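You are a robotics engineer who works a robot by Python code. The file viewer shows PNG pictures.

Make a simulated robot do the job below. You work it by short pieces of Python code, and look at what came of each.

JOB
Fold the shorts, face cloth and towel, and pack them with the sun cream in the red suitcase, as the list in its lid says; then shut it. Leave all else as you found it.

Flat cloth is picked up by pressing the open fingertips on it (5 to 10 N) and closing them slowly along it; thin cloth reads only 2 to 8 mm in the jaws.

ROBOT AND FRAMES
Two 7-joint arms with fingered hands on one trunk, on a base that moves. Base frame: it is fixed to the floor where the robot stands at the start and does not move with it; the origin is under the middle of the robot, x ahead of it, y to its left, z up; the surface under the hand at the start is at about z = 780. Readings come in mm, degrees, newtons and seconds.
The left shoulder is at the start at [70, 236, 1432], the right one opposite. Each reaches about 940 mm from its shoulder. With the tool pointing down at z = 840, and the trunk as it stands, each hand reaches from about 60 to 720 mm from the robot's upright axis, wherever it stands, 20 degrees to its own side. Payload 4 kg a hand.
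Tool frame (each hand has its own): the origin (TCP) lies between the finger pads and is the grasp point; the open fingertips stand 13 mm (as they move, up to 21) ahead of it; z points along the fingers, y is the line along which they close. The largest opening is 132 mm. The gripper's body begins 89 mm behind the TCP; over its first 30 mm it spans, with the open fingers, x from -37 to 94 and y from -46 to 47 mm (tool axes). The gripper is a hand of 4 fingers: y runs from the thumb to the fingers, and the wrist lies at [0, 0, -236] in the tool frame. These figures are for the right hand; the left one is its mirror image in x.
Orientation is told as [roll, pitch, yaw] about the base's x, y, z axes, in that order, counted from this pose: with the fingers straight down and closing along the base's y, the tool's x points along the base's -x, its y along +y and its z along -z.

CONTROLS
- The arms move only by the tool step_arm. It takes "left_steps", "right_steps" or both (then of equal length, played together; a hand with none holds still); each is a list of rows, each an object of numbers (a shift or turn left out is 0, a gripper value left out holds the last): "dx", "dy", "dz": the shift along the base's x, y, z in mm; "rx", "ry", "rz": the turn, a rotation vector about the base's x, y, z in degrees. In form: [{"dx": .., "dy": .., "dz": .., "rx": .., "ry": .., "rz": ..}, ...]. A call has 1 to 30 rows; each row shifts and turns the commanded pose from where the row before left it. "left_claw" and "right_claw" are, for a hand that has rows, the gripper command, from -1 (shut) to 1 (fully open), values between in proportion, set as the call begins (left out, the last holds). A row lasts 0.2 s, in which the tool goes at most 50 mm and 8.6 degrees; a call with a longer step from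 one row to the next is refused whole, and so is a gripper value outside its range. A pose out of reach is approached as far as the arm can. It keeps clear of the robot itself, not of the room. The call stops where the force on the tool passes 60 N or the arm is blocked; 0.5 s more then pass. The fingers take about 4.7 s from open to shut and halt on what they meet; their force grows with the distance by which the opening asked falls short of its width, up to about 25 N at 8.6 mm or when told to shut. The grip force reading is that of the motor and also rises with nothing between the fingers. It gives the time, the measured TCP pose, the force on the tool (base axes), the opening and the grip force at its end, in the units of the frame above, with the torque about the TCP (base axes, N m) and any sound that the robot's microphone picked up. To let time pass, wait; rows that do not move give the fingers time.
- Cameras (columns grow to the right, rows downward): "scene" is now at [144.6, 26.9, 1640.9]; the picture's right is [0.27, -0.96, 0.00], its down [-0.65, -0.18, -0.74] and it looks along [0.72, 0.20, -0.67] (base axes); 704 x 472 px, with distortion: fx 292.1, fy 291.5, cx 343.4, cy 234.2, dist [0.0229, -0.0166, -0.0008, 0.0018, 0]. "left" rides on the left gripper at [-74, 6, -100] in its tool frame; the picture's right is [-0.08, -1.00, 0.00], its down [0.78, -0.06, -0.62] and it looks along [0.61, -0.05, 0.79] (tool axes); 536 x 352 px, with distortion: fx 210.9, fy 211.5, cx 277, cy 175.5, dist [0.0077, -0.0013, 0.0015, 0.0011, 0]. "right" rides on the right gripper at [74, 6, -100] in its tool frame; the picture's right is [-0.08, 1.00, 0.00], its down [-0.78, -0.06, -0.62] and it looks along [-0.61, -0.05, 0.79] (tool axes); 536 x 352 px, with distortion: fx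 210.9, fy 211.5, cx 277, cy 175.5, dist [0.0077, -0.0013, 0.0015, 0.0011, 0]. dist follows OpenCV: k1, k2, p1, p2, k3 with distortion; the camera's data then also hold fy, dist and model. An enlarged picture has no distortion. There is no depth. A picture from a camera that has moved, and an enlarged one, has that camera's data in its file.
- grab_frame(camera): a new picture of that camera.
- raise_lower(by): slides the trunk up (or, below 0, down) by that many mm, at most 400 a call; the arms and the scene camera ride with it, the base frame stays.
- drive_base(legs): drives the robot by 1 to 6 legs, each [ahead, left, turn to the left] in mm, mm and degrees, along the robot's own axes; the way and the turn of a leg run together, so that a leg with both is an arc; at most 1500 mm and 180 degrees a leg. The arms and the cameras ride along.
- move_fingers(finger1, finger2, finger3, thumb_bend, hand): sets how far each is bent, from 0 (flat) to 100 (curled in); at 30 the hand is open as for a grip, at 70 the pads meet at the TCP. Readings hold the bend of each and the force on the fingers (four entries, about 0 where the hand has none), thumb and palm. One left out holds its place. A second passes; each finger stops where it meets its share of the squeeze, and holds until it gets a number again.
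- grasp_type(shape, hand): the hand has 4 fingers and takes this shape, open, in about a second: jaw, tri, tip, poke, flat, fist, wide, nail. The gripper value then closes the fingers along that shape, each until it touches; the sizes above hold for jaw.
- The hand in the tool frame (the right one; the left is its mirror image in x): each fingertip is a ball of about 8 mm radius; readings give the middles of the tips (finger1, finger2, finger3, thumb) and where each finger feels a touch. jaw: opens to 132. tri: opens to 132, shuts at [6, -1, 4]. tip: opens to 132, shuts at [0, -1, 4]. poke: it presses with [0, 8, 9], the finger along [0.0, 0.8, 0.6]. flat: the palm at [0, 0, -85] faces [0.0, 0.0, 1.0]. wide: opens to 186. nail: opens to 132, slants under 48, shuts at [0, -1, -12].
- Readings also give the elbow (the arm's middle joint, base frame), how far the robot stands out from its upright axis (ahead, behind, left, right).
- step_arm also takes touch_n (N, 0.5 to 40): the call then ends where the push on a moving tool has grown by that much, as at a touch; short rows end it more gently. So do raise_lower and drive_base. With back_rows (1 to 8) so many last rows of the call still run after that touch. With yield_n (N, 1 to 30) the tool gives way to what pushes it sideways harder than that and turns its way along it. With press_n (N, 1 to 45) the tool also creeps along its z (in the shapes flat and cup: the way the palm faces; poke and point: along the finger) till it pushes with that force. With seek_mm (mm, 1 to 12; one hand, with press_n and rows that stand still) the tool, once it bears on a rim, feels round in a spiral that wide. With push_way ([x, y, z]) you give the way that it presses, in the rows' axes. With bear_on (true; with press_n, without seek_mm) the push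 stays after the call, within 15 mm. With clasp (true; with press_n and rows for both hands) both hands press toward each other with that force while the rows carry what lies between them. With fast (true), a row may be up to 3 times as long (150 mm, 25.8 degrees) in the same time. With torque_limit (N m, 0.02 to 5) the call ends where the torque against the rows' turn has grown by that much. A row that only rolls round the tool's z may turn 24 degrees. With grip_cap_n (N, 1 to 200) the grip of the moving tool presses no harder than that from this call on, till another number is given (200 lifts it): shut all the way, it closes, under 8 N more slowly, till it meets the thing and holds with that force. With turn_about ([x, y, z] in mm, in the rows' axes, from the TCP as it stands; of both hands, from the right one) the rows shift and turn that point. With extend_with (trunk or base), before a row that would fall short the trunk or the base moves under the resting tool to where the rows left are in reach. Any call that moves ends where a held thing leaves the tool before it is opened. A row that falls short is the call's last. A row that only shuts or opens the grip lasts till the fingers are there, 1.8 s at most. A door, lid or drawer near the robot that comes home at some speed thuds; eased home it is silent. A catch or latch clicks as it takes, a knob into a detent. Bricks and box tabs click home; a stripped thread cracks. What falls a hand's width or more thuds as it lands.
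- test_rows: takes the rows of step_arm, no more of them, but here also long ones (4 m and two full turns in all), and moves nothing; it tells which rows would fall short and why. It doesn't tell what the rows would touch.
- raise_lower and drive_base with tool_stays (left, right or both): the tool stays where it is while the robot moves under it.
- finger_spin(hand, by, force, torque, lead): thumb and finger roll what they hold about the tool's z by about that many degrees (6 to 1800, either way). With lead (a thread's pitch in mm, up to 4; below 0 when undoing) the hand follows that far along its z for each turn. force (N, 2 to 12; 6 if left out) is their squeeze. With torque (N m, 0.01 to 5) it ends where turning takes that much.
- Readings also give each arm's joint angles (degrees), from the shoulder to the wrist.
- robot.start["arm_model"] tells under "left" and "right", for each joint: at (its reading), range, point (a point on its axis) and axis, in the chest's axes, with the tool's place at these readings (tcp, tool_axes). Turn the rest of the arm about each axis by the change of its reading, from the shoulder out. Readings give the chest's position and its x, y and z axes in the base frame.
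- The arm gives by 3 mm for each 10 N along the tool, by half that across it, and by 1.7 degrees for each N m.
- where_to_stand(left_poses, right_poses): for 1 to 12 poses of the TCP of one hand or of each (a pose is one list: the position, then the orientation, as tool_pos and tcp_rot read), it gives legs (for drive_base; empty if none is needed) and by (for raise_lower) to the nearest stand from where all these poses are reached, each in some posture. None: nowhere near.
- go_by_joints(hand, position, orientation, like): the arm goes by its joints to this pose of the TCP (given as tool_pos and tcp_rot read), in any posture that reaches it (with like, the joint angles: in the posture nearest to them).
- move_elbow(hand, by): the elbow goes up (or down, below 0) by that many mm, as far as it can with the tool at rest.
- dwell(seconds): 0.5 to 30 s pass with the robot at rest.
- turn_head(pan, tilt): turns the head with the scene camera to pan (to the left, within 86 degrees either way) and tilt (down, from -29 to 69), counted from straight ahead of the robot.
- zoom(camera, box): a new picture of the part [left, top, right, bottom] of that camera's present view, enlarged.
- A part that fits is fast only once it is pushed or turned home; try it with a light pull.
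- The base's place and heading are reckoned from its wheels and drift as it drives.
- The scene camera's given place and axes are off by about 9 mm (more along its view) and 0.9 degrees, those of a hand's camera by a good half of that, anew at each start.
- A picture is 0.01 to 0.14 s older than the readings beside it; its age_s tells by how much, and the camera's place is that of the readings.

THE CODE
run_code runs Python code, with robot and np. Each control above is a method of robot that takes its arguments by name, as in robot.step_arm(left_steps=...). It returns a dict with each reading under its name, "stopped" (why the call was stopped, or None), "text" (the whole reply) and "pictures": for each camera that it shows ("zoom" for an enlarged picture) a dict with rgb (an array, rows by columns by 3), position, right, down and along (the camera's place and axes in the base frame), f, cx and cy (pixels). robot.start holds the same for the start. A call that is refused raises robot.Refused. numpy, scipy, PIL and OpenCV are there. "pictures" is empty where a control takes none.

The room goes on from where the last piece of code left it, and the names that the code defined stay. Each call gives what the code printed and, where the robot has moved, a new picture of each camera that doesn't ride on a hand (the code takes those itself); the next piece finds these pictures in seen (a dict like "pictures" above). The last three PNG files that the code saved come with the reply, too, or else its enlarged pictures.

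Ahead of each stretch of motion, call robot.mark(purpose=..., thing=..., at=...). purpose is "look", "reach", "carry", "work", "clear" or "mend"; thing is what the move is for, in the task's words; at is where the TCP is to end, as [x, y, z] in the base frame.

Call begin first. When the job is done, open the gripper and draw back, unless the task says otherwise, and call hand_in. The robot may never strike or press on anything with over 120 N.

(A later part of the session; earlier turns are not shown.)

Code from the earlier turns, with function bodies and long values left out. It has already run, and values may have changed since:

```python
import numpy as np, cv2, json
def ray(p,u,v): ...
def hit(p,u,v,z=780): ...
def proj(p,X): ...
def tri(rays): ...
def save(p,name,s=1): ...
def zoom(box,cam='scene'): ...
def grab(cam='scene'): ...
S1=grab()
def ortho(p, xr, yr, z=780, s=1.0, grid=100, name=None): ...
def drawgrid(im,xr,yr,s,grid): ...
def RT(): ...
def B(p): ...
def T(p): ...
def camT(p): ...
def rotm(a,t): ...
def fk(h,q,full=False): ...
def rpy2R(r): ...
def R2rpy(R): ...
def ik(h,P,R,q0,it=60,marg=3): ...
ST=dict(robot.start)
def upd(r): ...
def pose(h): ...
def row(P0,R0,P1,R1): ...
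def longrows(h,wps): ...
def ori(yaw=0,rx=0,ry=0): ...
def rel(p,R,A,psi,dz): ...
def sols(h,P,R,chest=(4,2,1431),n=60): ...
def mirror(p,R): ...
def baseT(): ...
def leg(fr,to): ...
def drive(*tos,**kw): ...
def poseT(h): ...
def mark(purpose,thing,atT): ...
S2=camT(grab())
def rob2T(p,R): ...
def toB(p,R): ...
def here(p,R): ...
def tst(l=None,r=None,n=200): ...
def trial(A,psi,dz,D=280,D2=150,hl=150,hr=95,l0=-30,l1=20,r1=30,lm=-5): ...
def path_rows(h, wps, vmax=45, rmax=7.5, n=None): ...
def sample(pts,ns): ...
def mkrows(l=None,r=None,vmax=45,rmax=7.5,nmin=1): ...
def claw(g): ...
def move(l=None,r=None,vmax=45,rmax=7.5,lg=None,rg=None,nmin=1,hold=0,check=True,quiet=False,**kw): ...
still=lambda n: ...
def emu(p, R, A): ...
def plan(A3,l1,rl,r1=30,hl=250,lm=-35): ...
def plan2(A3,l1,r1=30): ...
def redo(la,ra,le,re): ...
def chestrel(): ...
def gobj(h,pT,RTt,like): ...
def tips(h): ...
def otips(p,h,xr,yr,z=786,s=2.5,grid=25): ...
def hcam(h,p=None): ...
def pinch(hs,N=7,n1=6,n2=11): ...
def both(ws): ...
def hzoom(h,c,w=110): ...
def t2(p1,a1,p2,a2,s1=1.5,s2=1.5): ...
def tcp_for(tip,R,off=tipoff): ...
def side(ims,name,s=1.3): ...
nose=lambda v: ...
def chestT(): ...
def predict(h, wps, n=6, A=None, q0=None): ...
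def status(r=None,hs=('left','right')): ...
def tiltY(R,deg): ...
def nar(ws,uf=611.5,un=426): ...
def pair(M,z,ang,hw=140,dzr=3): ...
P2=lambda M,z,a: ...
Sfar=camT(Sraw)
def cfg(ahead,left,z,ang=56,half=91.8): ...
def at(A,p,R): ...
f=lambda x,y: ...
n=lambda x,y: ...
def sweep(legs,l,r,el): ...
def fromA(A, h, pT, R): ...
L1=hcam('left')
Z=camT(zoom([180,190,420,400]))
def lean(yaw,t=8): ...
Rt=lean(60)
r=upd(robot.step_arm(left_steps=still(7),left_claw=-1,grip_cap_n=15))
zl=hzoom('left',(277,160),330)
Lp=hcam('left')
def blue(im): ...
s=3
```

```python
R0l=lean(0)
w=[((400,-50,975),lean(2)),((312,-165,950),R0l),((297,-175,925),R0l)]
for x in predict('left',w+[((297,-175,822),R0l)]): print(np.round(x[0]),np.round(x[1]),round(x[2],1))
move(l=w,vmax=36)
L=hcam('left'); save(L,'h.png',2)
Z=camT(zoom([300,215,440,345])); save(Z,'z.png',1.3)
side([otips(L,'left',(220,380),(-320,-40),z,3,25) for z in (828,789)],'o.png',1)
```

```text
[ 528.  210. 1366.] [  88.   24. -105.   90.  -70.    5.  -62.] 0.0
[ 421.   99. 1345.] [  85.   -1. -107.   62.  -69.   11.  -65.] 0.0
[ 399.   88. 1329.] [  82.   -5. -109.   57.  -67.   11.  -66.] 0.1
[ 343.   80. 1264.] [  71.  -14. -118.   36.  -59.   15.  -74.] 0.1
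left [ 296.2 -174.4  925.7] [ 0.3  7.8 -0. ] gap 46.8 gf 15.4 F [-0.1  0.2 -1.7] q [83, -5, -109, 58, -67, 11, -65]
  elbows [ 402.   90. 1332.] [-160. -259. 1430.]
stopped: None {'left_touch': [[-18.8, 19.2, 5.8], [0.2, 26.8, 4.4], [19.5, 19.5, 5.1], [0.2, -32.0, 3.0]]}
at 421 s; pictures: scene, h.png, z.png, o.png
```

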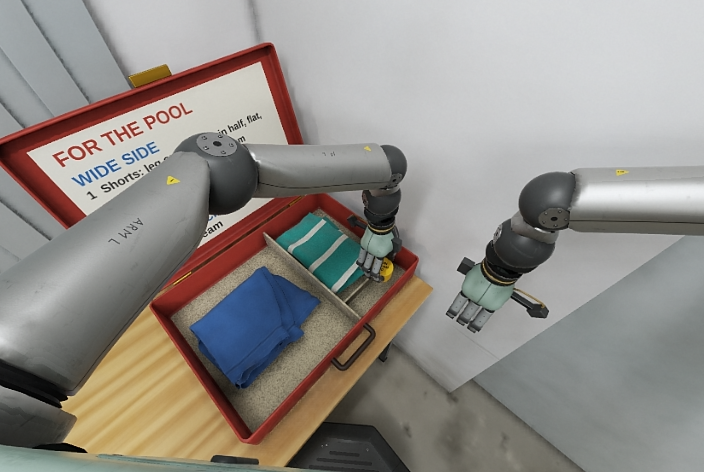

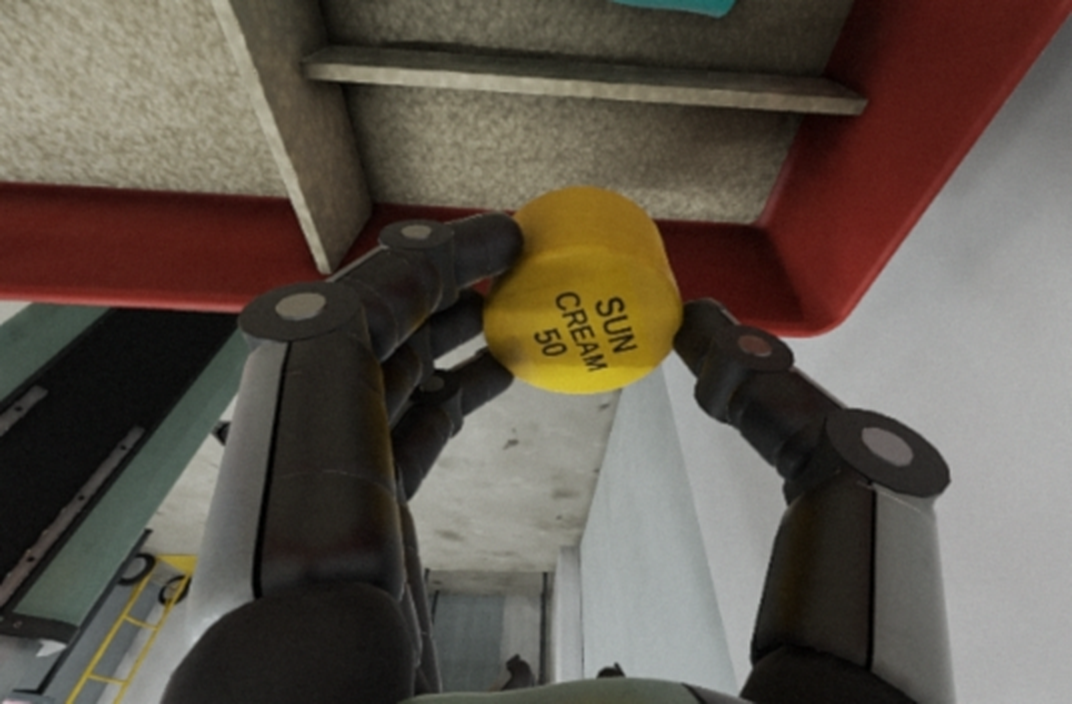

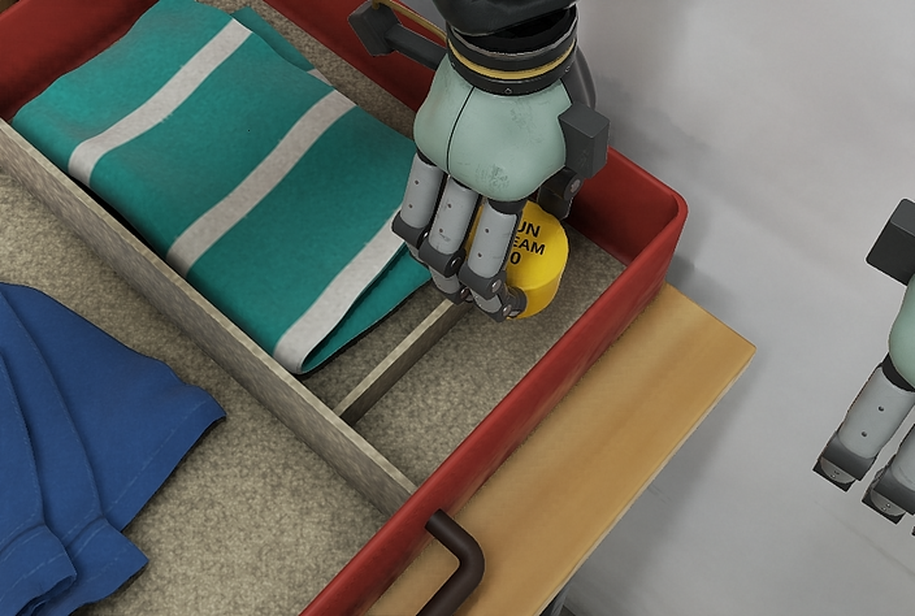

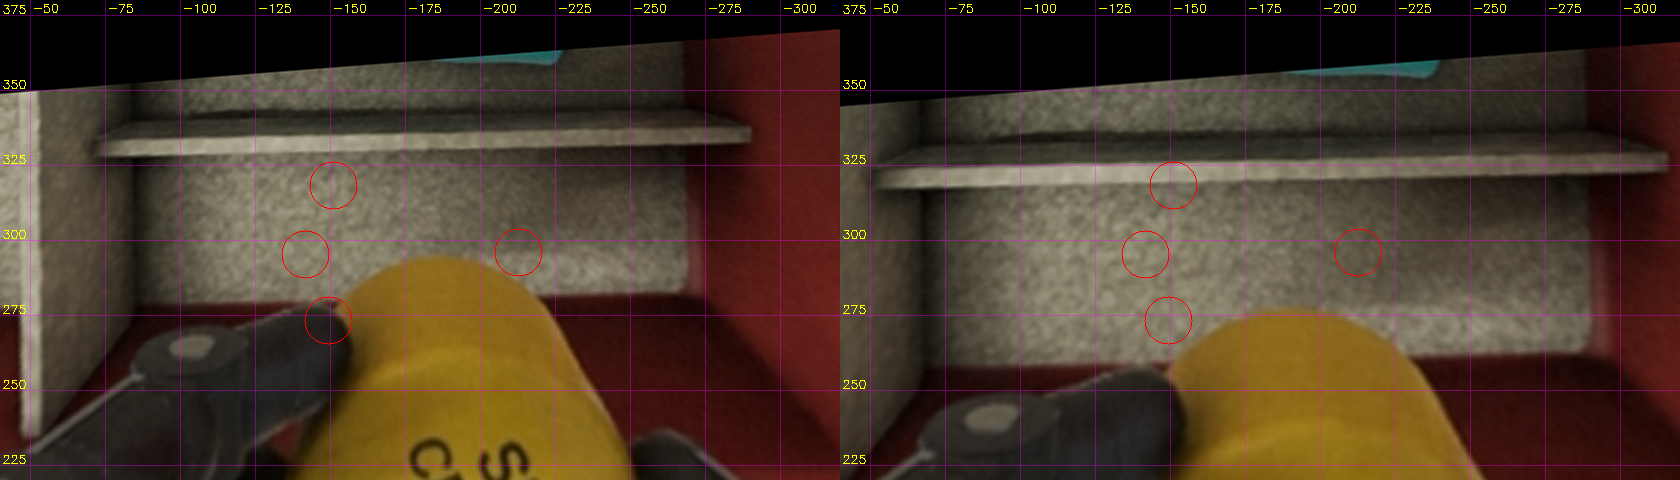

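```python
R1l=lean(1)
mark('carry','sun cream',(296,-175,822))
move(l=[((296,-175,845),R1l)],vmax=20,quiet=False)
move(l=[((296,-175,814),R1l)],vmax=4,touch_n=3)
zl=hzoom('left',(277,150),420); save(zl,'h.png',1.5)
```

```text
left [ 296.  -174.8  844.5] [-0.3  8.1  0.9] gap 46.8 gf 15.5 F [ 0.2 -0.1 -1.5] q [74, -9, -115, 46, -60, 11, -69]
  elbows [ 371.   87. 1282.] [-160. -259. 1430.]
stopped: None {'left_touch': [[-19.5, 19.8, 6.7], [-0.2, 26.4, 5.6], [20.1, 20.7, 5.2], [-0.1, -32.2, 2.9]]}
left [ 295.9 -174.7  817.2] [0.  8.2 1. ] gap 47.2 gf 15.8 F [-0.2 -0.1 -1.4] q [71, -13, -118, 38, -58, 14, -72]
  elbows [ 348.   84. 1263.] [-160. -259. 1430.]
stopped: stopped in row 8 (left hand): the force on the tool changed by as much as was asked; the commanded pose now lies on the row's line, as far along as the tool got {'left_touch': [[-19.8, 19.1, 5.6], [-0.5, 26.4, 4.5], [20.1, 19.4, 5.0], [-0.4, -31.7, 2.7]], 'stopped in row 8 (left hand)': "the force on the tool changed by as much as was asked; the commanded pose now lies on the row's line, as far along as the tool got"}
at 425 s; pictures: scene, h.png
```

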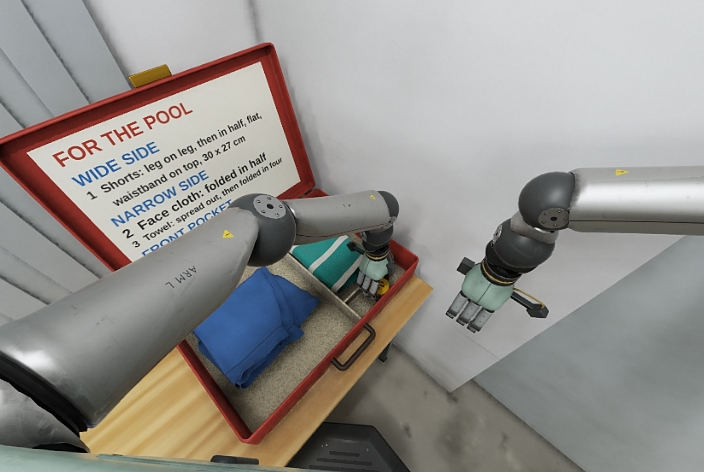

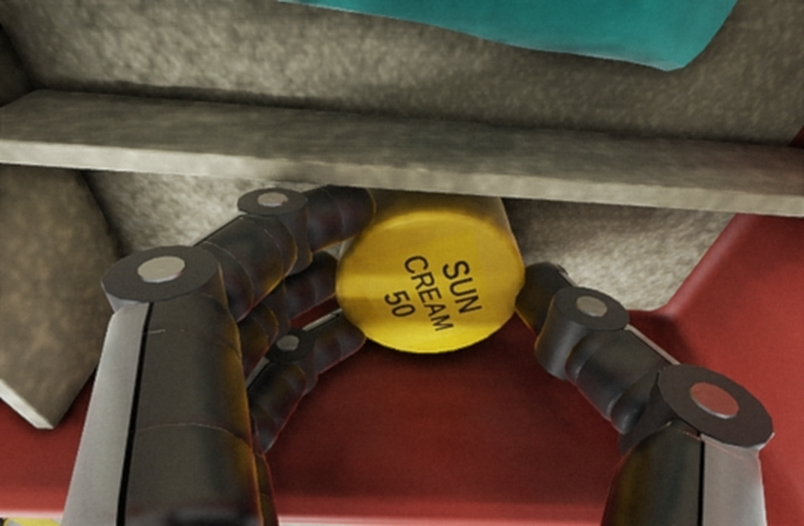

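```python
mark('clear','sun cream',(310,-170,960))
move(l=[((296,-175,816.8),R1l)],nmin=5,lg=74,grip_cap_n=200)
move(l=[((296.5,-175,850),R1l),((305,-172,930),R1l)],vmax=25)
zl=hzoom('left',(277,130),380); save(zl,'h.png',1.3)
Zt=camT(zoom([105,45,195,105])); save(Zt,'z.png',1.3)
Sx=camT(grab('scene')); save(Sx,'s.png',2)
```

```text
left [ 296.3 -175.2  817.2] [0.4 7.8 1.1] gap 74.9 gf 0.0 F [-0.1 -0.1 -0.7] q [71, -14, -118, 36, -59, 14, -72]
  elbows [ 342.   82. 1263.] [-160. -259. 1430.]
left [ 304.7 -171.1  930.4] [-0.1  8.1  0.8] gap 74.9 gf 0.0 F [ 0.4 -0.1 -0.8] q [83, -3, -108, 60, -68, 10, -64]
  elbows [ 414.   97. 1334.] [-160. -259. 1430.]
at 430 s; pictures: scene, h.png, z.png, s.png
```

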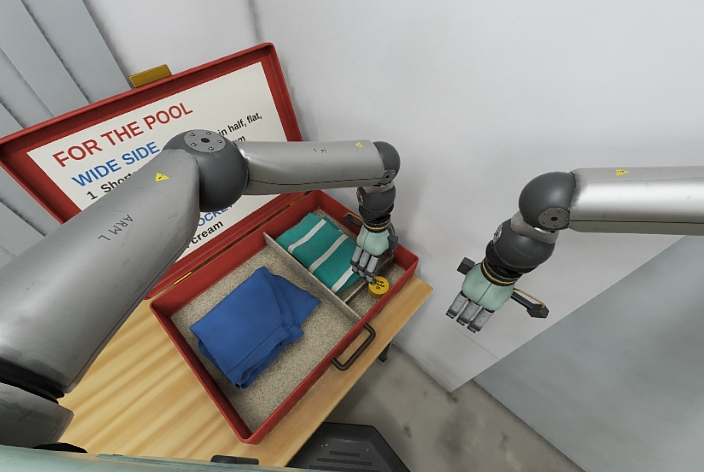

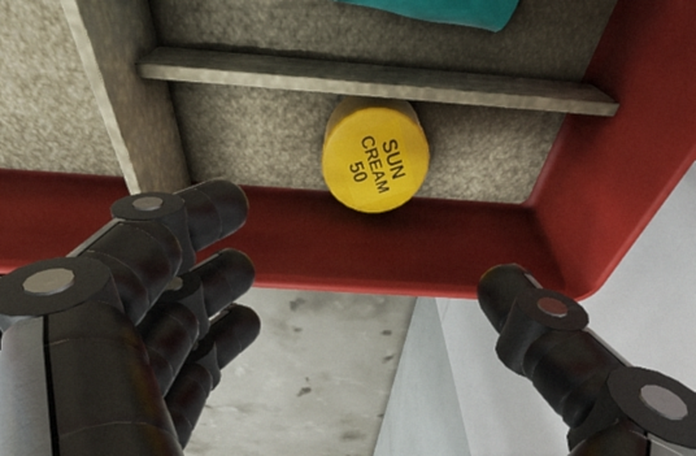

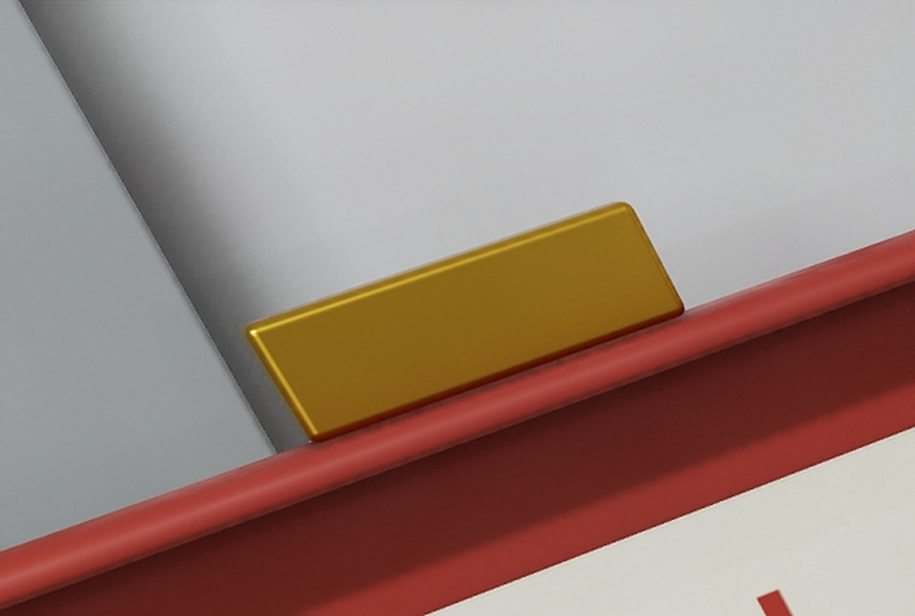

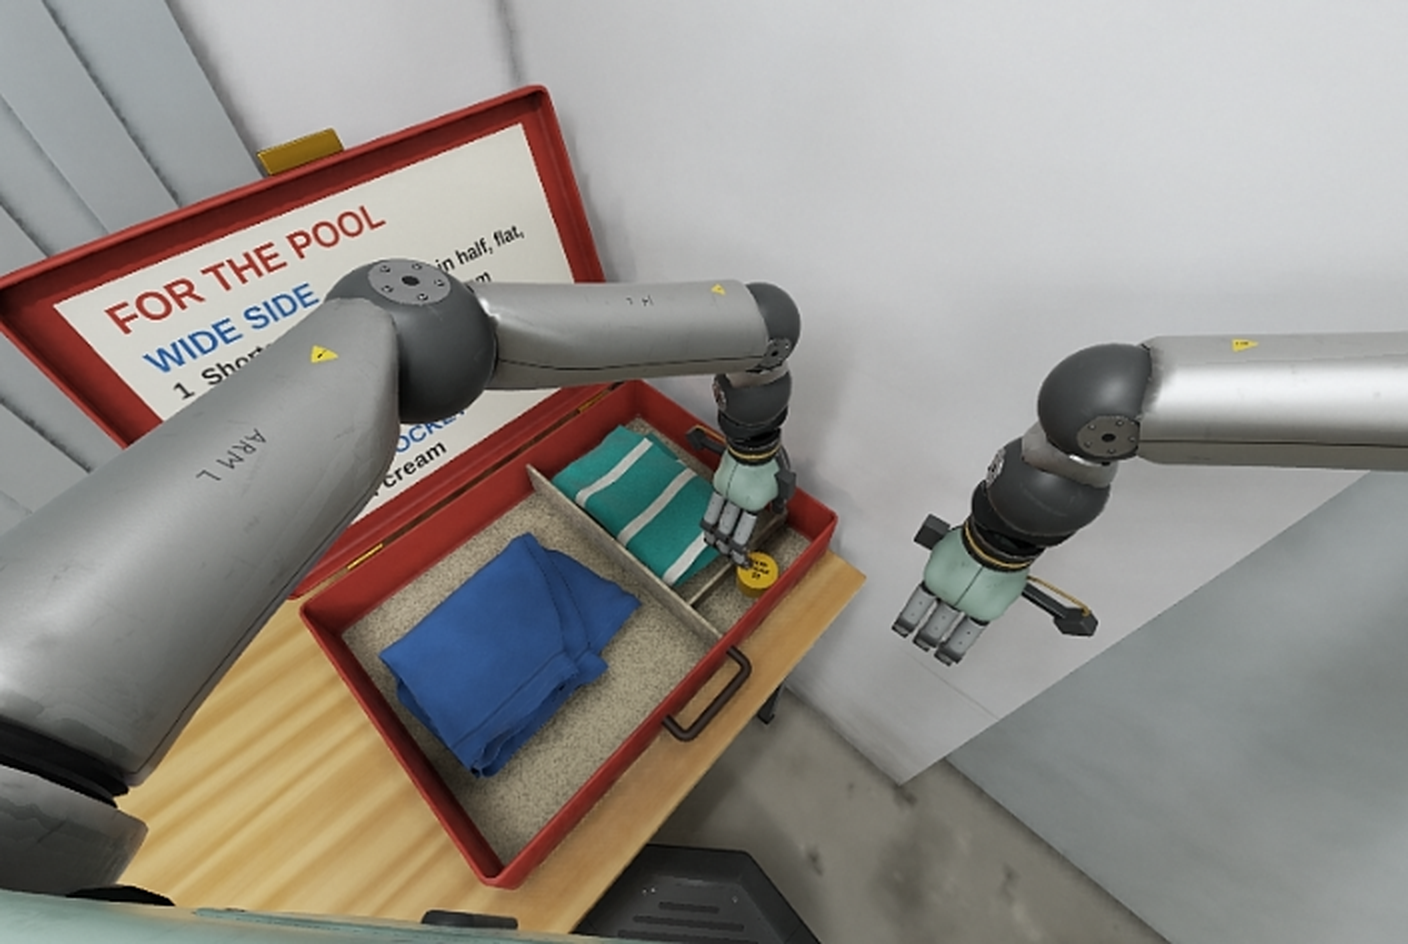

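```python
Zh=camT(zoom([140,180,340,315])); Zc=camT(zoom([200,260,440,460]))
side([Zh['rgb'],Zc['rgb']],'z.png',1.3)
print('tab TL',t2(Sfar,f(441,7),Zt,(248/1.3,328/1.3),1,1))
print('tab TR',t2(Sfar,f(531,10),Zt,(630/1.3,203/1.3),1,1))
print('tab BL',t2(Sfar,f(435,31),Zt,(313/1.3,440/1.3),1,1))
print('tab BR',t2(Sfar,f(523,35),Zt,(684/1.3,311/1.3),1,1))
print('lid TR',t2(Sfar,f(786,62),Sx,(546/2,88/2),1,1))
print('panel TR',t2(Sfar,f(717,96),Sx,(523/2,123/2),1,1))
print('panel TL',t2(Sfar,f(190,66),Sx,(53/2,302/2),1,1))
print('hinge L',t2(Sfar,f(135,454),Sx,(365/2,556/2),1,1))
print('front right rim',t2(Sfar,f(756,762),Sx,(838/2,516/2),1,1))
print('handle L',t2(Sfar,f(340,770),Sx,(665/2,719/2),1,1),'handle R',t2(Sfar,f(467,777),Sx,(731/2,651/2),1,1))
```

```text
tab TL (array([ 784.5,   41.5, 1318.7]), array([2.9, 2.9]))
tab TR (array([ 763.2,  -27.5, 1325.7]), array([3.3, 3.3]))
tab BL (array([ 769.3,   44.2, 1303.6]), array([3.1, 3.1]))
tab BR (array([ 751.2,  -25.1, 1309.5]), array([4., 4.]))
lid TR (array([ 728.2, -258.3, 1310.9]), array([2.6, 2.6]))
panel TR (array([ 755.6, -237.9, 1271. ]), array([4.7, 4.7]))
panel TL (array([ 784.3,  251.2, 1264.2]), array([3.6, 3.6]))
hinge L (array([657.6, 194.4, 898.1]), array([6.3, 6.3]))
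front right rim (array([ 242.4, -289.5,  890.4]), array([6.1, 6.1]))
handle L (array([238.9,  59.4, 838.5]), array([8.1, 8.1])) handle R (array([234.9, -54.7, 845.6]), array([6.5, 6.5]))
at 430 s; pictures: z.png
```

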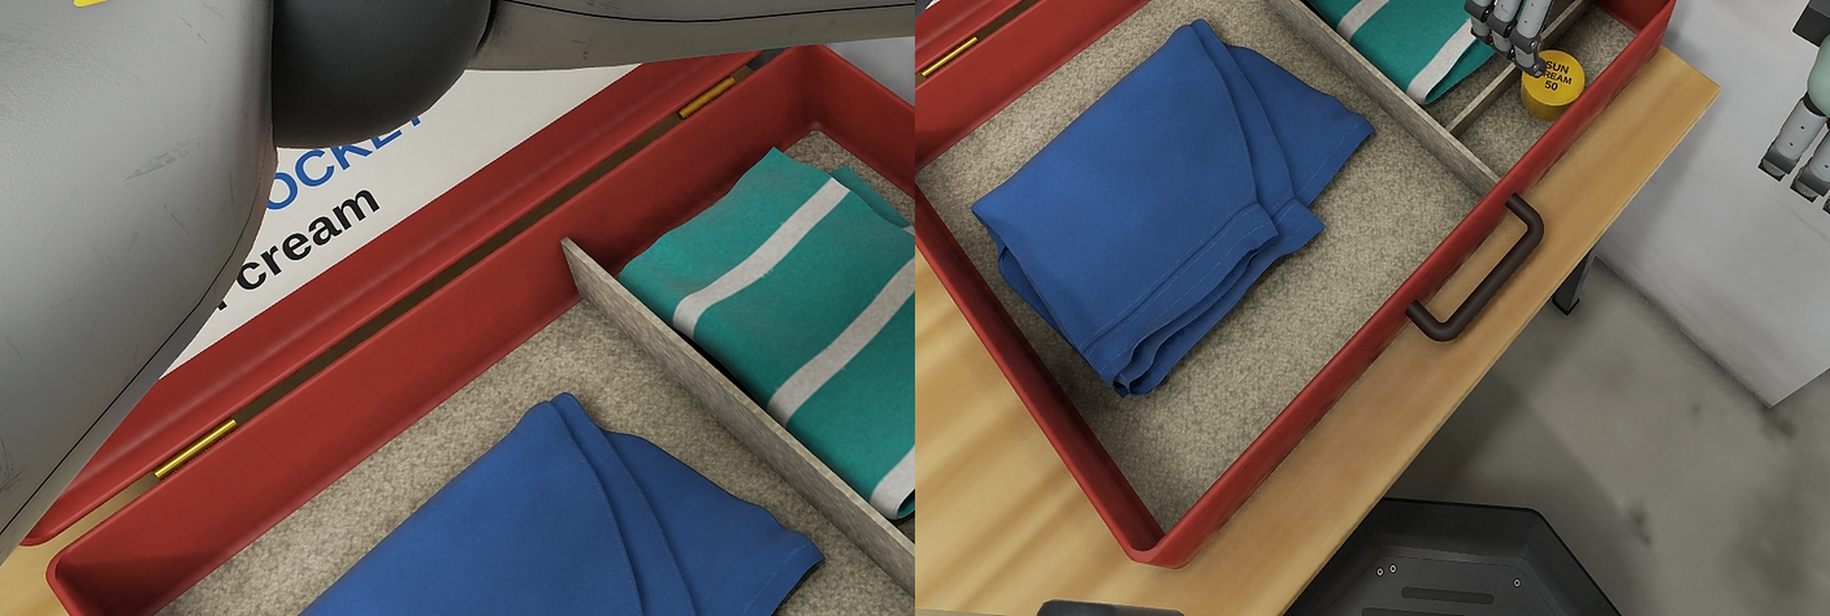

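```python
hL=[hit(Zh,x/1.3,y/1.3,882) for x,y in ((155,474),(236,423),(680,116),(736,79))]; print(np.round(hL))
print('back-left rim',hit(Zh,46/1.3,572/1.3,880),'front-left',hit(Zc,(1140-915)/1.3,562/1.3,880),'front-right',hit(Sx,419,258,880),'back-right',hit(Zh,815/1.3,44/1.3,880))
def hitv(p,x,y,v):
    o,dd=ray(p,x,y); return o+dd*(v-o[1])/dd[1]
def hitu(p,x,y,u):
    o,dd=ray(p,x,y); return o+dd*(u-o[0])/dd[0]
for v in (-290,-300): print('lid TR',hitv(Sx,273,44,v))
vc=(hL[0][1]+hL[3][1])/2; print('vc',vc)
for v in (vc,): 
    print('tab top mid',hitv(Zt,(248+630)/2/1.3,(328+203)/2/1.3-2,v),'tab base mid',hitv(Zt,(313+684)/2/1.3,(440+311)/2/1.3-2,v))
# side view of the lid from earlier hand pictures
save(L1,'a.png',1); 
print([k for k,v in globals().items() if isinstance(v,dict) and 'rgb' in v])
```

```text
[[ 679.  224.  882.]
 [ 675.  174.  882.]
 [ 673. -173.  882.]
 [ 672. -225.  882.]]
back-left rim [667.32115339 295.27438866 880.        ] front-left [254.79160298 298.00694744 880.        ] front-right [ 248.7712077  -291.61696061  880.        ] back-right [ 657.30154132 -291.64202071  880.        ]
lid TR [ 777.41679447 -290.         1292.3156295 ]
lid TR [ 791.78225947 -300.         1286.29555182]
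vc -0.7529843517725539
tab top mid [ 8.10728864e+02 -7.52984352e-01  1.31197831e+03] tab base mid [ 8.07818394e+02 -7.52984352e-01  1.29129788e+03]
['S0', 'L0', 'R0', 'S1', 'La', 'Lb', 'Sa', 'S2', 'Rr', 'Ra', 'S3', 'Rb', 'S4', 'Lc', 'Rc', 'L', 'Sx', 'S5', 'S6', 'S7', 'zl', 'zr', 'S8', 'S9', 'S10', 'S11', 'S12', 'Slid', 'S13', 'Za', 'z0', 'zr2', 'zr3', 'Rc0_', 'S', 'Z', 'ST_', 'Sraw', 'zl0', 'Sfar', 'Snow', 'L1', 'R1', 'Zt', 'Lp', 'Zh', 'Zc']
at 430 s; pictures: a.png
```

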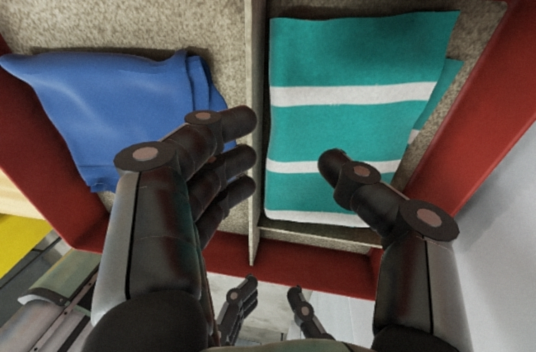

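```python
HU,HZ,VC=674.,882.,-7.
def lidpt(phi,r,n):
    p=np.radians(phi); return np.array([HU-r*np.cos(p)+n*np.sin(p),VC,HZ+r*np.sin(p)+n*np.cos(p)])
def handR(ph,beta=0):
    # ph=90: fingers down, thumb far; ph=0: pointing +u, thumb up ; beta>0: wrist to the left
    R=rotm([0,1,0],np.radians(-(90-ph)))@ori(90)
    return rotm(R[:,1],np.radians(beta))@R
print(np.round(handR(45),2), np.round(handR(45,20)[:,2],2))
def arc(beta=0,phe=45):
    out=[]
    for phi in (105,90,75,60,45,30,15,0):
        ph=np.interp(phi,[0,65,105],[phe,70,85]); out.append((lidpt(phi,440,22+np.interp(phi,[0,60,75],[10,10,0])),handR(ph,beta)))
    return out
import time;t0=time.time();res=[]
lim=np.array(robot.start['arm_model']['left']['range'])
for h,psis,us,vs in (('left',(-50,-70,-90),(-80,20,120),(300,420,540)),('right',(-30,-10,10),(-20,50,120),(200,320,440))):
  for ps in psis:
    for u in us:
      for v in vs:
        for beta in (20,):
          for dz in (0,):
            w=[(p-[0,0,dz],R) for p,R in arc(beta)]
            o=predict(h,[w[0]]+w,n=3,A=(u,v,ps))[1:]
            res.append((h,u,v,ps,beta,dz,round(max(x[2] for x in o),1),[round(x[2]) for x in o],round(min(x[0][1] for x in o))))
  print(time.time()-t0)
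for x in sorted(res,key=lambda x:x[6])[:16]: print(x)
```

```text
[[-0.   -0.71  0.71]
 [-1.    0.    0.  ]
 [-0.   -0.71 -0.71]] [ 0.66 -0.34 -0.66]
1.305340051651001
3.1951372623443604
('left', 120, 540, -90, 20, 0, np.float64(4.2), [0, 0, 0, 0, 0, 0, 0, 4], 141)
('left', 20, 420, -70, 20, 0, np.float64(16.7), [0, 0, 0, 0, 0, 0, 0, 17], 90)
('left', 120, 540, -70, 20, 0, np.float64(23.0), [0, 0, 0, 0, 0, 0, 23, 0], 211)
('left', 20, 540, -90, 20, 0, np.float64(33.4), [33, 0, 0, 0, 0, 0, 0, 0], 131)
('left', -80, 300, -70, 20, 0, np.float64(38.7), [39, 0, 6, 0, 6, 26, 0, 21], -32)
('left', 20, 420, -50, 20, 0, np.float64(48.2), [48, 0, 0, 0, 0, 0, 21, 41], 182)
('left', 120, 420, -70, 20, 0, np.float64(54.1), [0, 0, 0, 0, 0, 0, 25, 54], 92)
('left', 20, 540, -70, 20, 0, np.float64(55.3), [55, 0, 0, 0, 0, 0, 0, 7], 209)
('left', 20, 300, -50, 20, 0, np.float64(55.7), [0, 0, 0, 0, 0, 0, 27, 56], 63)
('left', 120, 540, -50, 20, 0, np.float64(56.6), [57, 0, 0, 0, 0, 36, 17, 41], 304)
('left', 120, 420, -50, 20, 0, np.float64(62.6), [0, 0, 0, 0, 0, 17, 63, 0], 180)
('left', -80, 420, -70, 20, 0, np.float64(68.6), [69, 0, 0, 0, 0, 0, 0, 0], 90)
('left', -80, 300, -50, 20, 0, np.float64(70.4), [70, 0, 0, 0, 0, 0, 0, 18], 63)
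('left', 120, 300, -70, 20, 0, np.float64(79.8), [0, 5, 0, 10, 80, 0, 40, 71], -30)
('right', 120, 440, -30, 20, 0, np.float64(88.9), [89, 0, 0, 0, 15, 67, 40, 38], -135)
('right', 50, 440, -10, 20, 0, np.float64(89.8), [90, 0, 0, 0, 26, 84, 48, 59], -149)
at 430 s; pictures: none, as the robot has not moved
```

```python
res=[];t0=time.time()
for ps in (-70,-78,-86):
  for u in (-20,20,60):
    for v in (380,420,460,500):
      for beta,phe in ((15,50),(25,50),(25,58)):
        for dz in (0,):
            w=[(p-[0,0,dz],R) for p,R in arc(beta,phe)]
            o=predict('left',[w[0]]+w,n=3,A=(u,v,ps))[1:]
            Q=np.array([x[1] for x in o]); mg=np.minimum(Q-lim[:,0],lim[:,1]-Q).min(0)
            res.append((u,v,ps,beta,phe,round(float(max(x[2] for x in o)),1),np.round(mg).astype(int).tolist()))
res.sort(key=lambda x:(x[5]>1,-min(x[6]),x[5]))
for x in res[:14]: print(x)
print(time.time()-t0)
```

```text
(60, 420, -70, 25, 58, 0.0, [34, 1, 11, 15, 1, 90, 73])
(60, 500, -86, 25, 50, 0.0, [13, 8, 3, 17, 1, 98, 73])
(60, 500, -86, 25, 58, 0.0, [13, 15, 6, 17, 1, 93, 74])
(-20, 380, -70, 25, 50, 0.1, [28, 2, 2, 8, 1, 64, 65])
(-20, 380, -70, 25, 58, 0.1, [28, 12, 4, 8, 1, 64, 69])
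(20, 420, -70, 25, 58, 0.1, [35, 8, 12, 15, 1, 85, 76])
(60, 500, -70, 25, 58, 0.1, [45, 4, 13, 17, 1, 70, 91])
(60, 420, -78, 15, 50, 0.1, [15, 1, 3, 16, 1, 85, 72])
(60, 420, -78, 25, 58, 0.1, [13, 3, 5, 7, 1, 94, 64])
(60, 460, -78, 15, 50, 0.1, [23, 1, 4, 25, 1, 76, 80])
(60, 460, -78, 25, 58, 0.1, [25, 8, 10, 16, 1, 91, 74])
(20, 380, -70, 25, 58, 0.2, [26, 5, 8, 7, 1, 86, 66])
(20, 460, -70, 25, 50, 0.2, [42, 1, 2, 19, 1, 61, 82])
(20, 460, -70, 25, 58, 0.2, [42, 10, 2, 19, 1, 61, 85])
4.310051441192627
at 430 s; pictures: none, as the robot has not moved
```

```python
def handR2(ph,beta=0):
    # thumb inside/below, fingers outside/above ; beta>0: wrist to the left
    R=rotm([0,1,0],np.radians(-(90-ph)))@ori(-90)
    return rotm(R[:,1],np.radians(-beta))@R
print(np.round(handR2(55,25),2))
PHE=55;BE=25
def lidpose(phi,gap,r=442,n=11):
    ph=np.interp(phi,[0,30,55,70,105],[PHE,63,70,73,86]); be=np.interp(phi,[0,40,70,105],[BE,BE,15,12])
    R=handR2(ph,be); th_=lidpt(phi,r,n)
    return th_-R@np.array([0,-(gap/2+9),3.5]),R
def arc2(): return [lidpose(phi,np.interp(phi,[0,50,70,105],[66,66,14,14])) for phi in (105,90,75,60,45,30,15,0)]
res=[]
for ps in (-62,-70,-78):
  for u in (-20,20,60):
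    for v in (340,380,420,460):
        w=arc2(); o=predict('left',[w[0]]+w,n=3,A=(u,v,ps))[1:]
        Q=np.array([x[1] for x in o]); mg=np.minimum(Q-lim[:,0],lim[:,1]-Q).min(0)
        res.append((u,v,ps,round(float(max(x[2] for x in o)),1),np.round(mg).astype(int).tolist()))
res.sort(key=lambda x:(x[3]>1,-min(x[4][:4]),x[3]))
for x in res[:8]:
    print(x, tst([emu(*p,x[:3]) for p in arc2()],None,150))
```

```text
[[ 0.24  0.82  0.52]
 [ 0.91  0.   -0.42]
 [-0.35  0.57 -0.74]]
(60, 420, -62, 53.1, [25, 1, 1, 22, 1, 78, 1]) ['left hand would fall short: row 1, 2 (row 1: joint 3, 7 at its end (1 is at the shoulder); short by 91.0 mm and 11.0 degrees; another posture of the a']
(60, 460, -62, 53.6, [30, 1, 1, 31, 3, 75, 1]) ['left hand would fall short: row 1, 2 (row 1: joint 3, 7 at its end (1 is at the shoulder); short by 108.0 mm and 13.0 degrees; another posture of the ']
(60, 380, -62, 54.7, [21, 1, 1, 14, 1, 81, 1]) ['left hand would fall short: row 1, 2, 8 (row 1: joint 3, 7 at its end (1 is at the shoulder); short by 85.0 mm and 10.0 degrees; another posture of th']
(60, 340, -62, 58.1, [16, 1, 1, 6, 1, 84, 1]) ['left hand would fall short: row 1, 2, 8 (row 1: joint 3, 7 at its end (1 is at the shoulder); short by 85.0 mm and 10.0 degrees; another posture of th']
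(60, 460, -70, 60.6, [25, 1, 1, 24, 10, 83, 1]) ['left hand would fall short: row 1, 2 (row 1: joint 3, 7 at its end (1 is at the shoulder); short by 106.0 mm and 11.0 degrees; another posture of the ']
(60, 420, -70, 62.1, [20, 1, 1, 15, 6, 87, 1]) ['left hand would fall short: row 1, 2 (row 1: joint 3, 7 at its end (1 is at the shoulder); short by 100.0 mm and 10.0 degrees; another posture of the ']
(60, 380, -70, 64.9, [15, 1, 1, 7, 1, 89, 1]) ['left hand would fall short: row 1, 2 (row 1: joint 3, 7 at its end (1 is at the shoulder); short by 99.0 mm and 10.0 degrees; another posture of the a']
(20, 420, -62, 68.4, [26, 1, 1, 22, 9, 80, 1]) ['left hand would fall short: row 1, 2 (row 1: joint 3, 7 at its end (1 is at the shoulder); short by 125.0 mm and 14.0 degrees; another posture of the ']
at 430 s; pictures: scene
```

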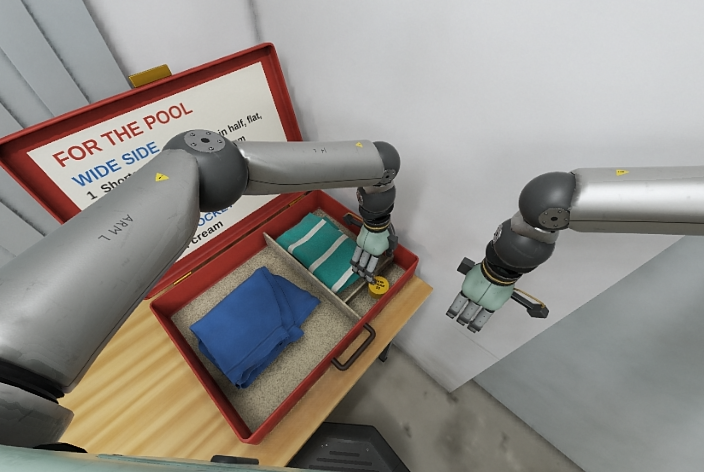

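```python
PHE=56;BE=22;B0=12;P0=86
def lidpose(phi,gap,r=441,n=11):
    ph=np.interp(phi,[0,30,55,70,105],[PHE,64,71,74,P0]); be=np.interp(phi,[0,30,70,105],[BE,BE,14,B0])
    R=handR(ph,be); dl=np.radians(ph-phi)
    f2=lidpt(phi,r,n-23*np.sin(np.radians(be))*abs(np.sin(dl)))
    return f2-R@np.array([0,(gap/2+8),5.]),R
res=[]
for ps in (-62,-70,-78):
  for u in (0,30,60,90):
    for v in (340,380,420,460):
        w=arc2(); o=predict('left',[w[0]]+w,n=3,A=(u,v,ps))[1:]
        Q=np.array([x[1] for x in o]); mg=np.minimum(Q-lim[:,0],lim[:,1]-Q).min(0)
        res.append((u,v,ps,round(float(max(x[2] for x in o)),1),np.round(mg).astype(int).tolist()))
res.sort(key=lambda x:(x[3]>1,-min(x[4][:4]),x[3]))
for x in res[:8]:
    print(x, tst([emu(*p,x[:3]) for p in arc2()],None,150))
for x in predict('left',[w[0]]+w,n=4,A=res[0][:3])[1:]: print(np.round(x[0]),np.round(x[1]),round(x[2],1))
```

```text
(60, 380, -70, 0.1, [21, 1, 1, 11, 1, 73, 66]) ['every row is in reach']
(90, 420, -70, 0.1, [28, 1, 5, 20, 1, 74, 74]) ['every row is in reach']
(90, 460, -78, 2.9, [22, 4, 1, 21, 1, 76, 74]) ['every row is in reach']
(60, 340, -70, 3.7, [13, 1, 1, 3, 1, 80, 56]) ['every row is in reach']
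(60, 380, -62, 5.1, [33, 1, 1, 18, 1, 62, 75]) ['left hand would fall short: row 1 (row 1: joint 3 at its end (1 is at the shoulder); short by 14.0 mm and 2.0 degrees; another posture of the arm reac']
(30, 340, -70, 5.1, [13, 3, 1, 2, 1, 77, 59]) ['left hand would fall short: row 1 (row 1: joint 3, 5 at its end (1 is at the shoulder); short by 10.0 mm and 1.0 degrees; another posture of the arm r']
(90, 420, -78, 5.1, [14, 1, 1, 12, 1, 84, 65]) ['every row is in reach']
(90, 380, -70, 5.7, [21, 1, 5, 11, 1, 81, 64]) ['every row is in reach']
[ 579.  253. 1547.] [ 130.   40. -146.   41.  -83.   42.  -27.] 0.0
[ 593.  340. 1574.] [ 146.   50. -136.   82.  -83.   23.    2.] 0.0
[ 585.  343. 1588.] [ 149.   49. -129.  107.  -83.   17.   27.] 0.0
[ 563.  308. 1603.] [ 145.   42. -124.  123.  -79.   13.   50.] 0.0
[ 514.  231. 1611.] [ 138.   28. -120.  133.  -75.    4.   73.] 0.0
[ 415.  125. 1576.] [ 126.    6. -121.  133.  -76.   -8.   95.] 0.0
[ 319.   62. 1486.] [ 111.  -13. -129.  122.  -78.  -15.  106.] 0.0
[ 273.   49. 1368.] [  91.  -22. -139.  103.  -80.  -23.  105.] 0.0
at 430 s; pictures: scene
```

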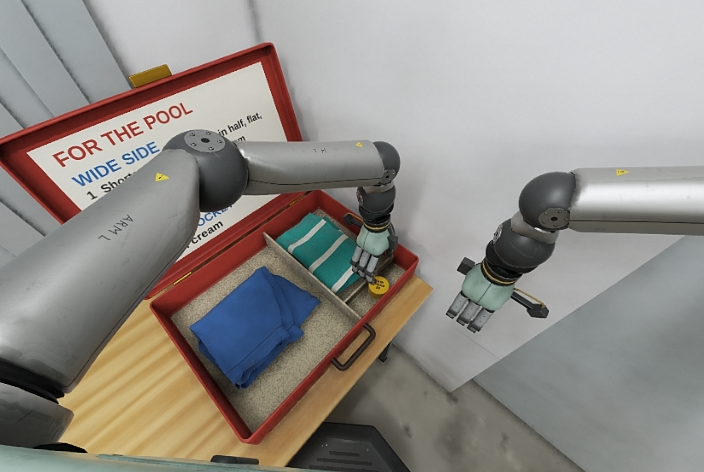

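```python
rng=np.random.default_rng(0);res=[];t0=time.time()
def score(u,v,ps,dz):
    w=[(p-[0,0,dz],R) for p,R in arc2()]
    ext=[(w[0][0]+[22,-12,10],w[0][1])]; end=[(w[-1][0]+[-8,-8,-12],w[-1][1]),(w[-1][0]+[-45,5,-8],w[-1][1])]
    o=predict('left',ext+ext+w+end,n=3,A=(u,v,ps))[1:]
    return [round(float(x[2]),1) for x in o]
while time.time()-t0<25:
    u=rng.choice([30,50,70,90]);v=rng.choice([360,390,420,450,480]);ps=rng.choice([-66,-72,-78,-84]);dz=rng.choice([0,40,78,-50])
    B0=rng.choice([12,18]);P0=rng.choice([82,86]);PHE=rng.choice([56,62]);BE=rng.choice([22,26])
    e=score(u,v,ps,dz); res.append((max(e),int(u),int(v),int(ps),int(dz),int(B0),int(P0),int(PHE),int(BE),e))
res.sort(key=lambda x:x[0]); print(len(res))
for x in res[:14]: print(x)
```

```text
540
(0.1, 90, 450, -78, 40, 12, 82, 56, 22, [0.1, 0.0, 0.0, 0.0, 0.0, 0.0, 0.0, 0.0, 0.0, 0.1, 0.0])
(0.1, 50, 360, -72, 40, 18, 86, 62, 22, [0.1, 0.0, 0.0, 0.0, 0.0, 0.0, 0.0, 0.0, 0.0, 0.0, 0.0])
(0.1, 90, 450, -78, 0, 18, 82, 56, 22, [0.1, 0.0, 0.0, 0.0, 0.0, 0.0, 0.0, 0.0, 0.0, 0.1, 0.0])
(0.1, 70, 390, -72, 40, 18, 86, 62, 22, [0.1, 0.0, 0.0, 0.0, 0.0, 0.0, 0.0, 0.0, 0.0, 0.1, 0.1])
(0.1, 50, 390, -72, 78, 18, 86, 56, 22, [0.1, 0.0, 0.0, 0.0, 0.0, 0.0, 0.0, 0.0, 0.0, 0.1, 0.1])
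(0.1, 70, 420, -78, 40, 18, 82, 56, 22, [0.0, 0.0, 0.0, 0.0, 0.0, 0.0, 0.0, 0.0, 0.0, 0.1, 0.0])
(0.1, 90, 420, -72, 0, 18, 82, 62, 22, [0.0, 0.0, 0.0, 0.0, 0.0, 0.0, 0.0, 0.0, 0.0, 0.1, 0.0])
(0.1, 90, 360, -72, 78, 12, 82, 62, 22, [0.0, 0.0, 0.0, 0.0, 0.0, 0.0, 0.0, 0.0, 0.1, 0.1, 0.0])
(0.1, 70, 390, -66, 40, 12, 82, 62, 26, [0.1, 0.0, 0.0, 0.0, 0.0, 0.0, 0.0, 0.0, 0.0, 0.1, 0.0])
(0.1, 50, 360, -72, 40, 18, 86, 62, 26, [0.1, 0.0, 0.0, 0.0, 0.0, 0.0, 0.1, 0.0, 0.1, 0.1, 0.1])
(0.2, 50, 450, -84, 78, 18, 86, 62, 22, [0.1, 0.0, 0.0, 0.0, 0.0, 0.0, 0.0, 0.0, 0.0, 0.1, 0.2])
(0.2, 70, 420, -72, 40, 18, 86, 62, 22, [0.2, 0.0, 0.0, 0.1, 0.0, 0.0, 0.0, 0.0, 0.0, 0.1, 0.2])
(0.2, 70, 420, -78, 78, 18, 82, 62, 26, [0.2, 0.2, 0.0, 0.0, 0.0, 0.0, 0.0, 0.0, 0.0, 0.1, 0.2])
(0.2, 70, 420, -78, 78, 12, 82, 62, 22, [0.0, 0.0, 0.0, 0.0, 0.0, 0.0, 0.0, 0.0, 0.0, 0.1, 0.2])
at 430 s; pictures: none, as the robot has not moved
```

```python
B0=16;P0=83;PHE=57;BE=22
A=(80,425,-76)
print(score(*A,0),score(*A,40))
s0=fromA(A,'left',*poseT('left')); print(np.round(s0[0]))
g0=lidpose(105,50)
app=[((330,-20,1080),handR(88,6)@rotm([0,0,1],np.radians(55))),((560,50,1290),handR(85,12)@rotm([0,0,1],np.radians(15))),((735,35,1352),handR(83,16)),(g0[0]+[4,10,28],g0[1]),g0]
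print(np.round(app[0][1],2)); print(np.round(s0[1],2))
allw=app+arc2()
print(tst([emu(*p,A) for p in allw],None,300))
for x,w in zip(predict('left',allw,n=5,A=A),allw): print(np.round(w[0]),np.round(x[0]),np.round(x[1]),round(x[2],1))
```

```text
[0.2, 0.0, 0.0, 0.0, 0.0, 0.0, 0.0, 0.0, 0.0, 0.1, 0.0] [0.0, 0.0, 0.0, 0.0, 0.0, 0.0, 0.0, 0.0, 0.0, 0.1, 0.0]
[ 147. -122.  930.]
[[-0.82 -0.57  0.03]
 [-0.57  0.81 -0.1 ]
 [ 0.03 -0.11 -0.99]]
[[-0.9   0.42 -0.13]
 [ 0.42  0.91  0.06]
 [ 0.14 -0.   -0.99]]
['left hand would fall short: row 3 (row 3: joint 3, 5 at its end (1 is at the shoulder); short by 67.0 mm and 6.0 degrees; another posture of the arm reaches the last pose; with extend_with the robot looks for a place from which the rows are in reach)']
[ 330  -20 1080] [ 559.  158. 1421.] [ 97.  33. -98. 112. -83.  -2.  10.] 0.0
[ 560   50 1290] [ 624.  387. 1564.] [ 157.   58. -137.  115.  -82.   23.   18.] 0.2
[ 735   35 1352] [ 625.  391. 1563.] [ 159.   58. -146.   83.  -83.   23.   -2.] 10.9
[ 833.    4. 1343.] [ 604.  295. 1558.] [ 139.   47. -146.   45.  -83.   34.  -25.] 0.2
[ 829.   -6. 1315.] [ 613.  301. 1546.] [ 137.   49. -143.   50.  -80.   31.  -21.] 0.1
[ 811.   -6. 1312.] [ 619.  316. 1546.] [ 140.   52. -141.   57.  -80.   27.  -17.] 0.1
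[ 698.   -6. 1331.] [ 617.  355. 1567.] [ 151.   54. -139.   86.  -83.   19.    6.] 0.1
[ 584.   -6. 1319.] [ 598.  341. 1590.] [ 151.   49. -133.  106.  -83.   17.   30.] 0.0
[ 487.   -6. 1282.] [ 570.  302. 1607.] [ 146.   41. -127.  120.  -79.   13.   52.] 0.0
[ 404.   -5. 1219.] [ 515.  229. 1612.] [ 138.   28. -123.  129.  -76.    4.   74.] 0.0
[ 330.   -5. 1130.] [ 416.  136. 1574.] [ 125.    8. -124.  128.  -76.   -6.   94.] 0.0
[ 283.   -5. 1025.] [ 326.   81. 1486.] [ 111.   -9. -130.  117.  -76.  -13.  103.] 0.0
[265.  -5. 912.] [ 269.   71. 1383.] [  94.  -20. -141.   99.  -74.  -18.  103.] 0.0
at 430 s; pictures: scene
```

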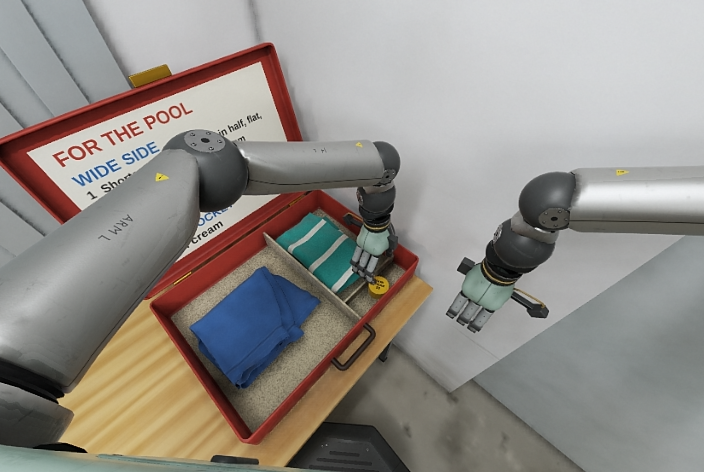

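```python
app=[((330,-40,1110),handR(88,6)@rotm([0,0,1],np.radians(55))),((560,0,1290),handR(87,10)@rotm([0,0,1],np.radians(15))),((740,5,1348),handR(86,12)),(g0[0]+[4,5,26],g0[1]),g0]
w=arc2(); endw=[(w[-1][0]+[-3,-5,-12],w[-1][1]),(w[-1][0]+[-45,5,-4],w[-1][1]),(w[-1][0]+[-60,30,80],w[-1][1])]
for dz in (55,):
    allw=[(np.array(p)-[0,0,dz],R) for p,R in app+w+endw]
    print(tst([emu(*p,A) for p in allw],None,300))
    for x,w_ in zip(predict('left',allw,n=5,A=A),allw): print(np.round(w_[0]+[0,0,dz]),np.round(x[0]+[0,0,dz]),np.round(x[1]),round(x[2],1))
print(ST['trunk travel left (down, up)'],ST['head pan, tilt'])
```

```text
['left hand would fall short: row 16 (row 16: joint 2, 5 at its end (1 is at the shoulder); short by 12.0 mm and 1.0 degrees; the last pose is in reach with the trunk moved by 50.0 mm; with extend_with the robot looks for a place from which the rows are in reach)']
[ 330  -40 1110] [ 551.  149. 1452.] [ 92.  31. -97. 106. -83.  -6.   6.] 0.0
[ 560    0 1290] [ 633.  325. 1579.] [ 135.   57. -123.  106.  -83.   16.   16.] 0.0
[ 740    5 1348] [ 624.  338. 1603.] [ 144.   55. -140.   73.  -83.   25.   -4.] 0.0
[ 8.330e+02 -1.000e+00  1.341e+03] [ 624.  316. 1591.] [ 138.   53. -145.   55.  -76.   29.  -18.] 0.0
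[ 829.   -6. 1315.] [ 631.  320. 1579.] [ 136.   55. -144.   59.  -73.   26.  -15.] 0.0
[ 811.   -6. 1312.] [ 635.  332. 1579.] [ 138.   57. -142.   65.  -74.   23.  -12.] 0.0
[ 698.   -6. 1331.] [ 635.  359. 1592.] [ 146.   59. -137.   91.  -80.   13.    9.] 0.0
[ 584.   -6. 1319.] [ 616.  334. 1615.] [ 144.   53. -132.  110.  -81.   10.   33.] 0.0
[ 487.   -6. 1282.] [ 583.  281. 1634.] [ 139.   43. -127.  123.  -78.    5.   55.] 0.0
[ 404.   -5. 1219.] [ 519.  197. 1632.] [ 129.   27. -124.  130.  -75.   -4.   77.] 0.0
[ 330.   -5. 1130.] [ 413.  107. 1578.] [ 116.    6. -126.  125.  -77.  -14.   96.] 0.0
[ 283.   -5. 1025.] [ 327.   69. 1484.] [ 101.  -10. -133.  110.  -77.  -20.  102.] 0.0
[265.  -5. 912.] [ 273.   76. 1381.] [  84.  -19. -144.   90.  -74.  -24.   98.] 0.0
[262. -10. 900.] [ 269.   78. 1371.] [  82.  -20. -145.   86.  -73.  -24.   96.] 0.0
[220.  -0. 908.] [ 254.   85. 1355.] [  78.  -22. -138.   83.  -81.  -25.   96.] 0.0
[205.  25. 992.] [ 254.   74. 1436.] [  93.  -22. -131.  101.  -83.  -16.  106.] 9.1
[-864.0, 76.0] [3.1, 52.1]
at 430 s; pictures: scene
```

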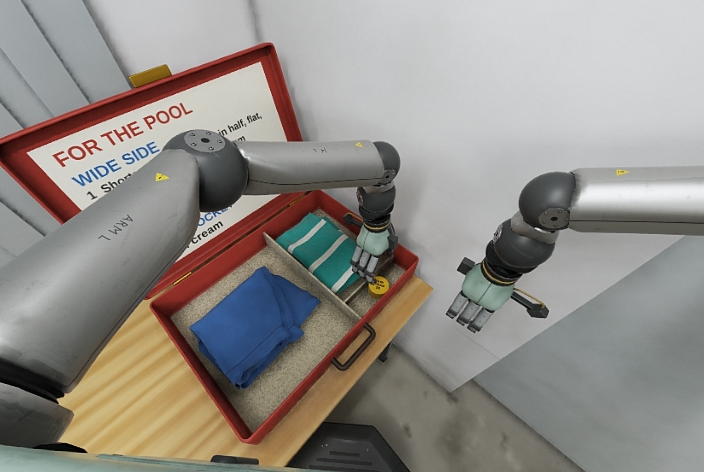

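```python
mark('reach','red suitcase lid',g0[0])
upd(robot.raise_lower(by=50))
res=drive(A); status()
Sx=camT(grab('scene')); save(Sx,'s.png',1.6)
move(l=app[:2]+[((690,5,1338),handR(86,12))],vmax=42,rmax=7,lg=50)
La_=hcam('left'); save(La_,'h.png',2)
```

```text
drive [[-86.1, 127.8, -25.9]] -> [ 74.3 421.7 -75.6] None
left [ 149.  -123.   981.1] [ -0.2   8.1 -24.7] gap 74.9 gf 0.1 F [ 0.2  0.1 -0.7] q [83, -3, -108, 60, -68, 10, -64]
right [ -59.   -46.3 1039.7] [ -0.   -0.2 -20.5] gap 31.6 gf 0.1 F [ 0.7  0.3 -0.2] q [104, 49, -125, 123, -64, -5, 15]
  elbows [ 362.   72. 1384.] [-310.   -2. 1480.]
left [ 689.5    4.6 1336.8] [-4.1 11.8 89.1] gap 49.5 gf 0.1 F [-0.9 -0.8 -0.2] q [146, 57, -136, 85, -84, 22, 5]
  elbows [ 626.  354. 1594.] [-309.   -2. 1481.]
at 439 s; pictures: scene, s.png, h.png
```

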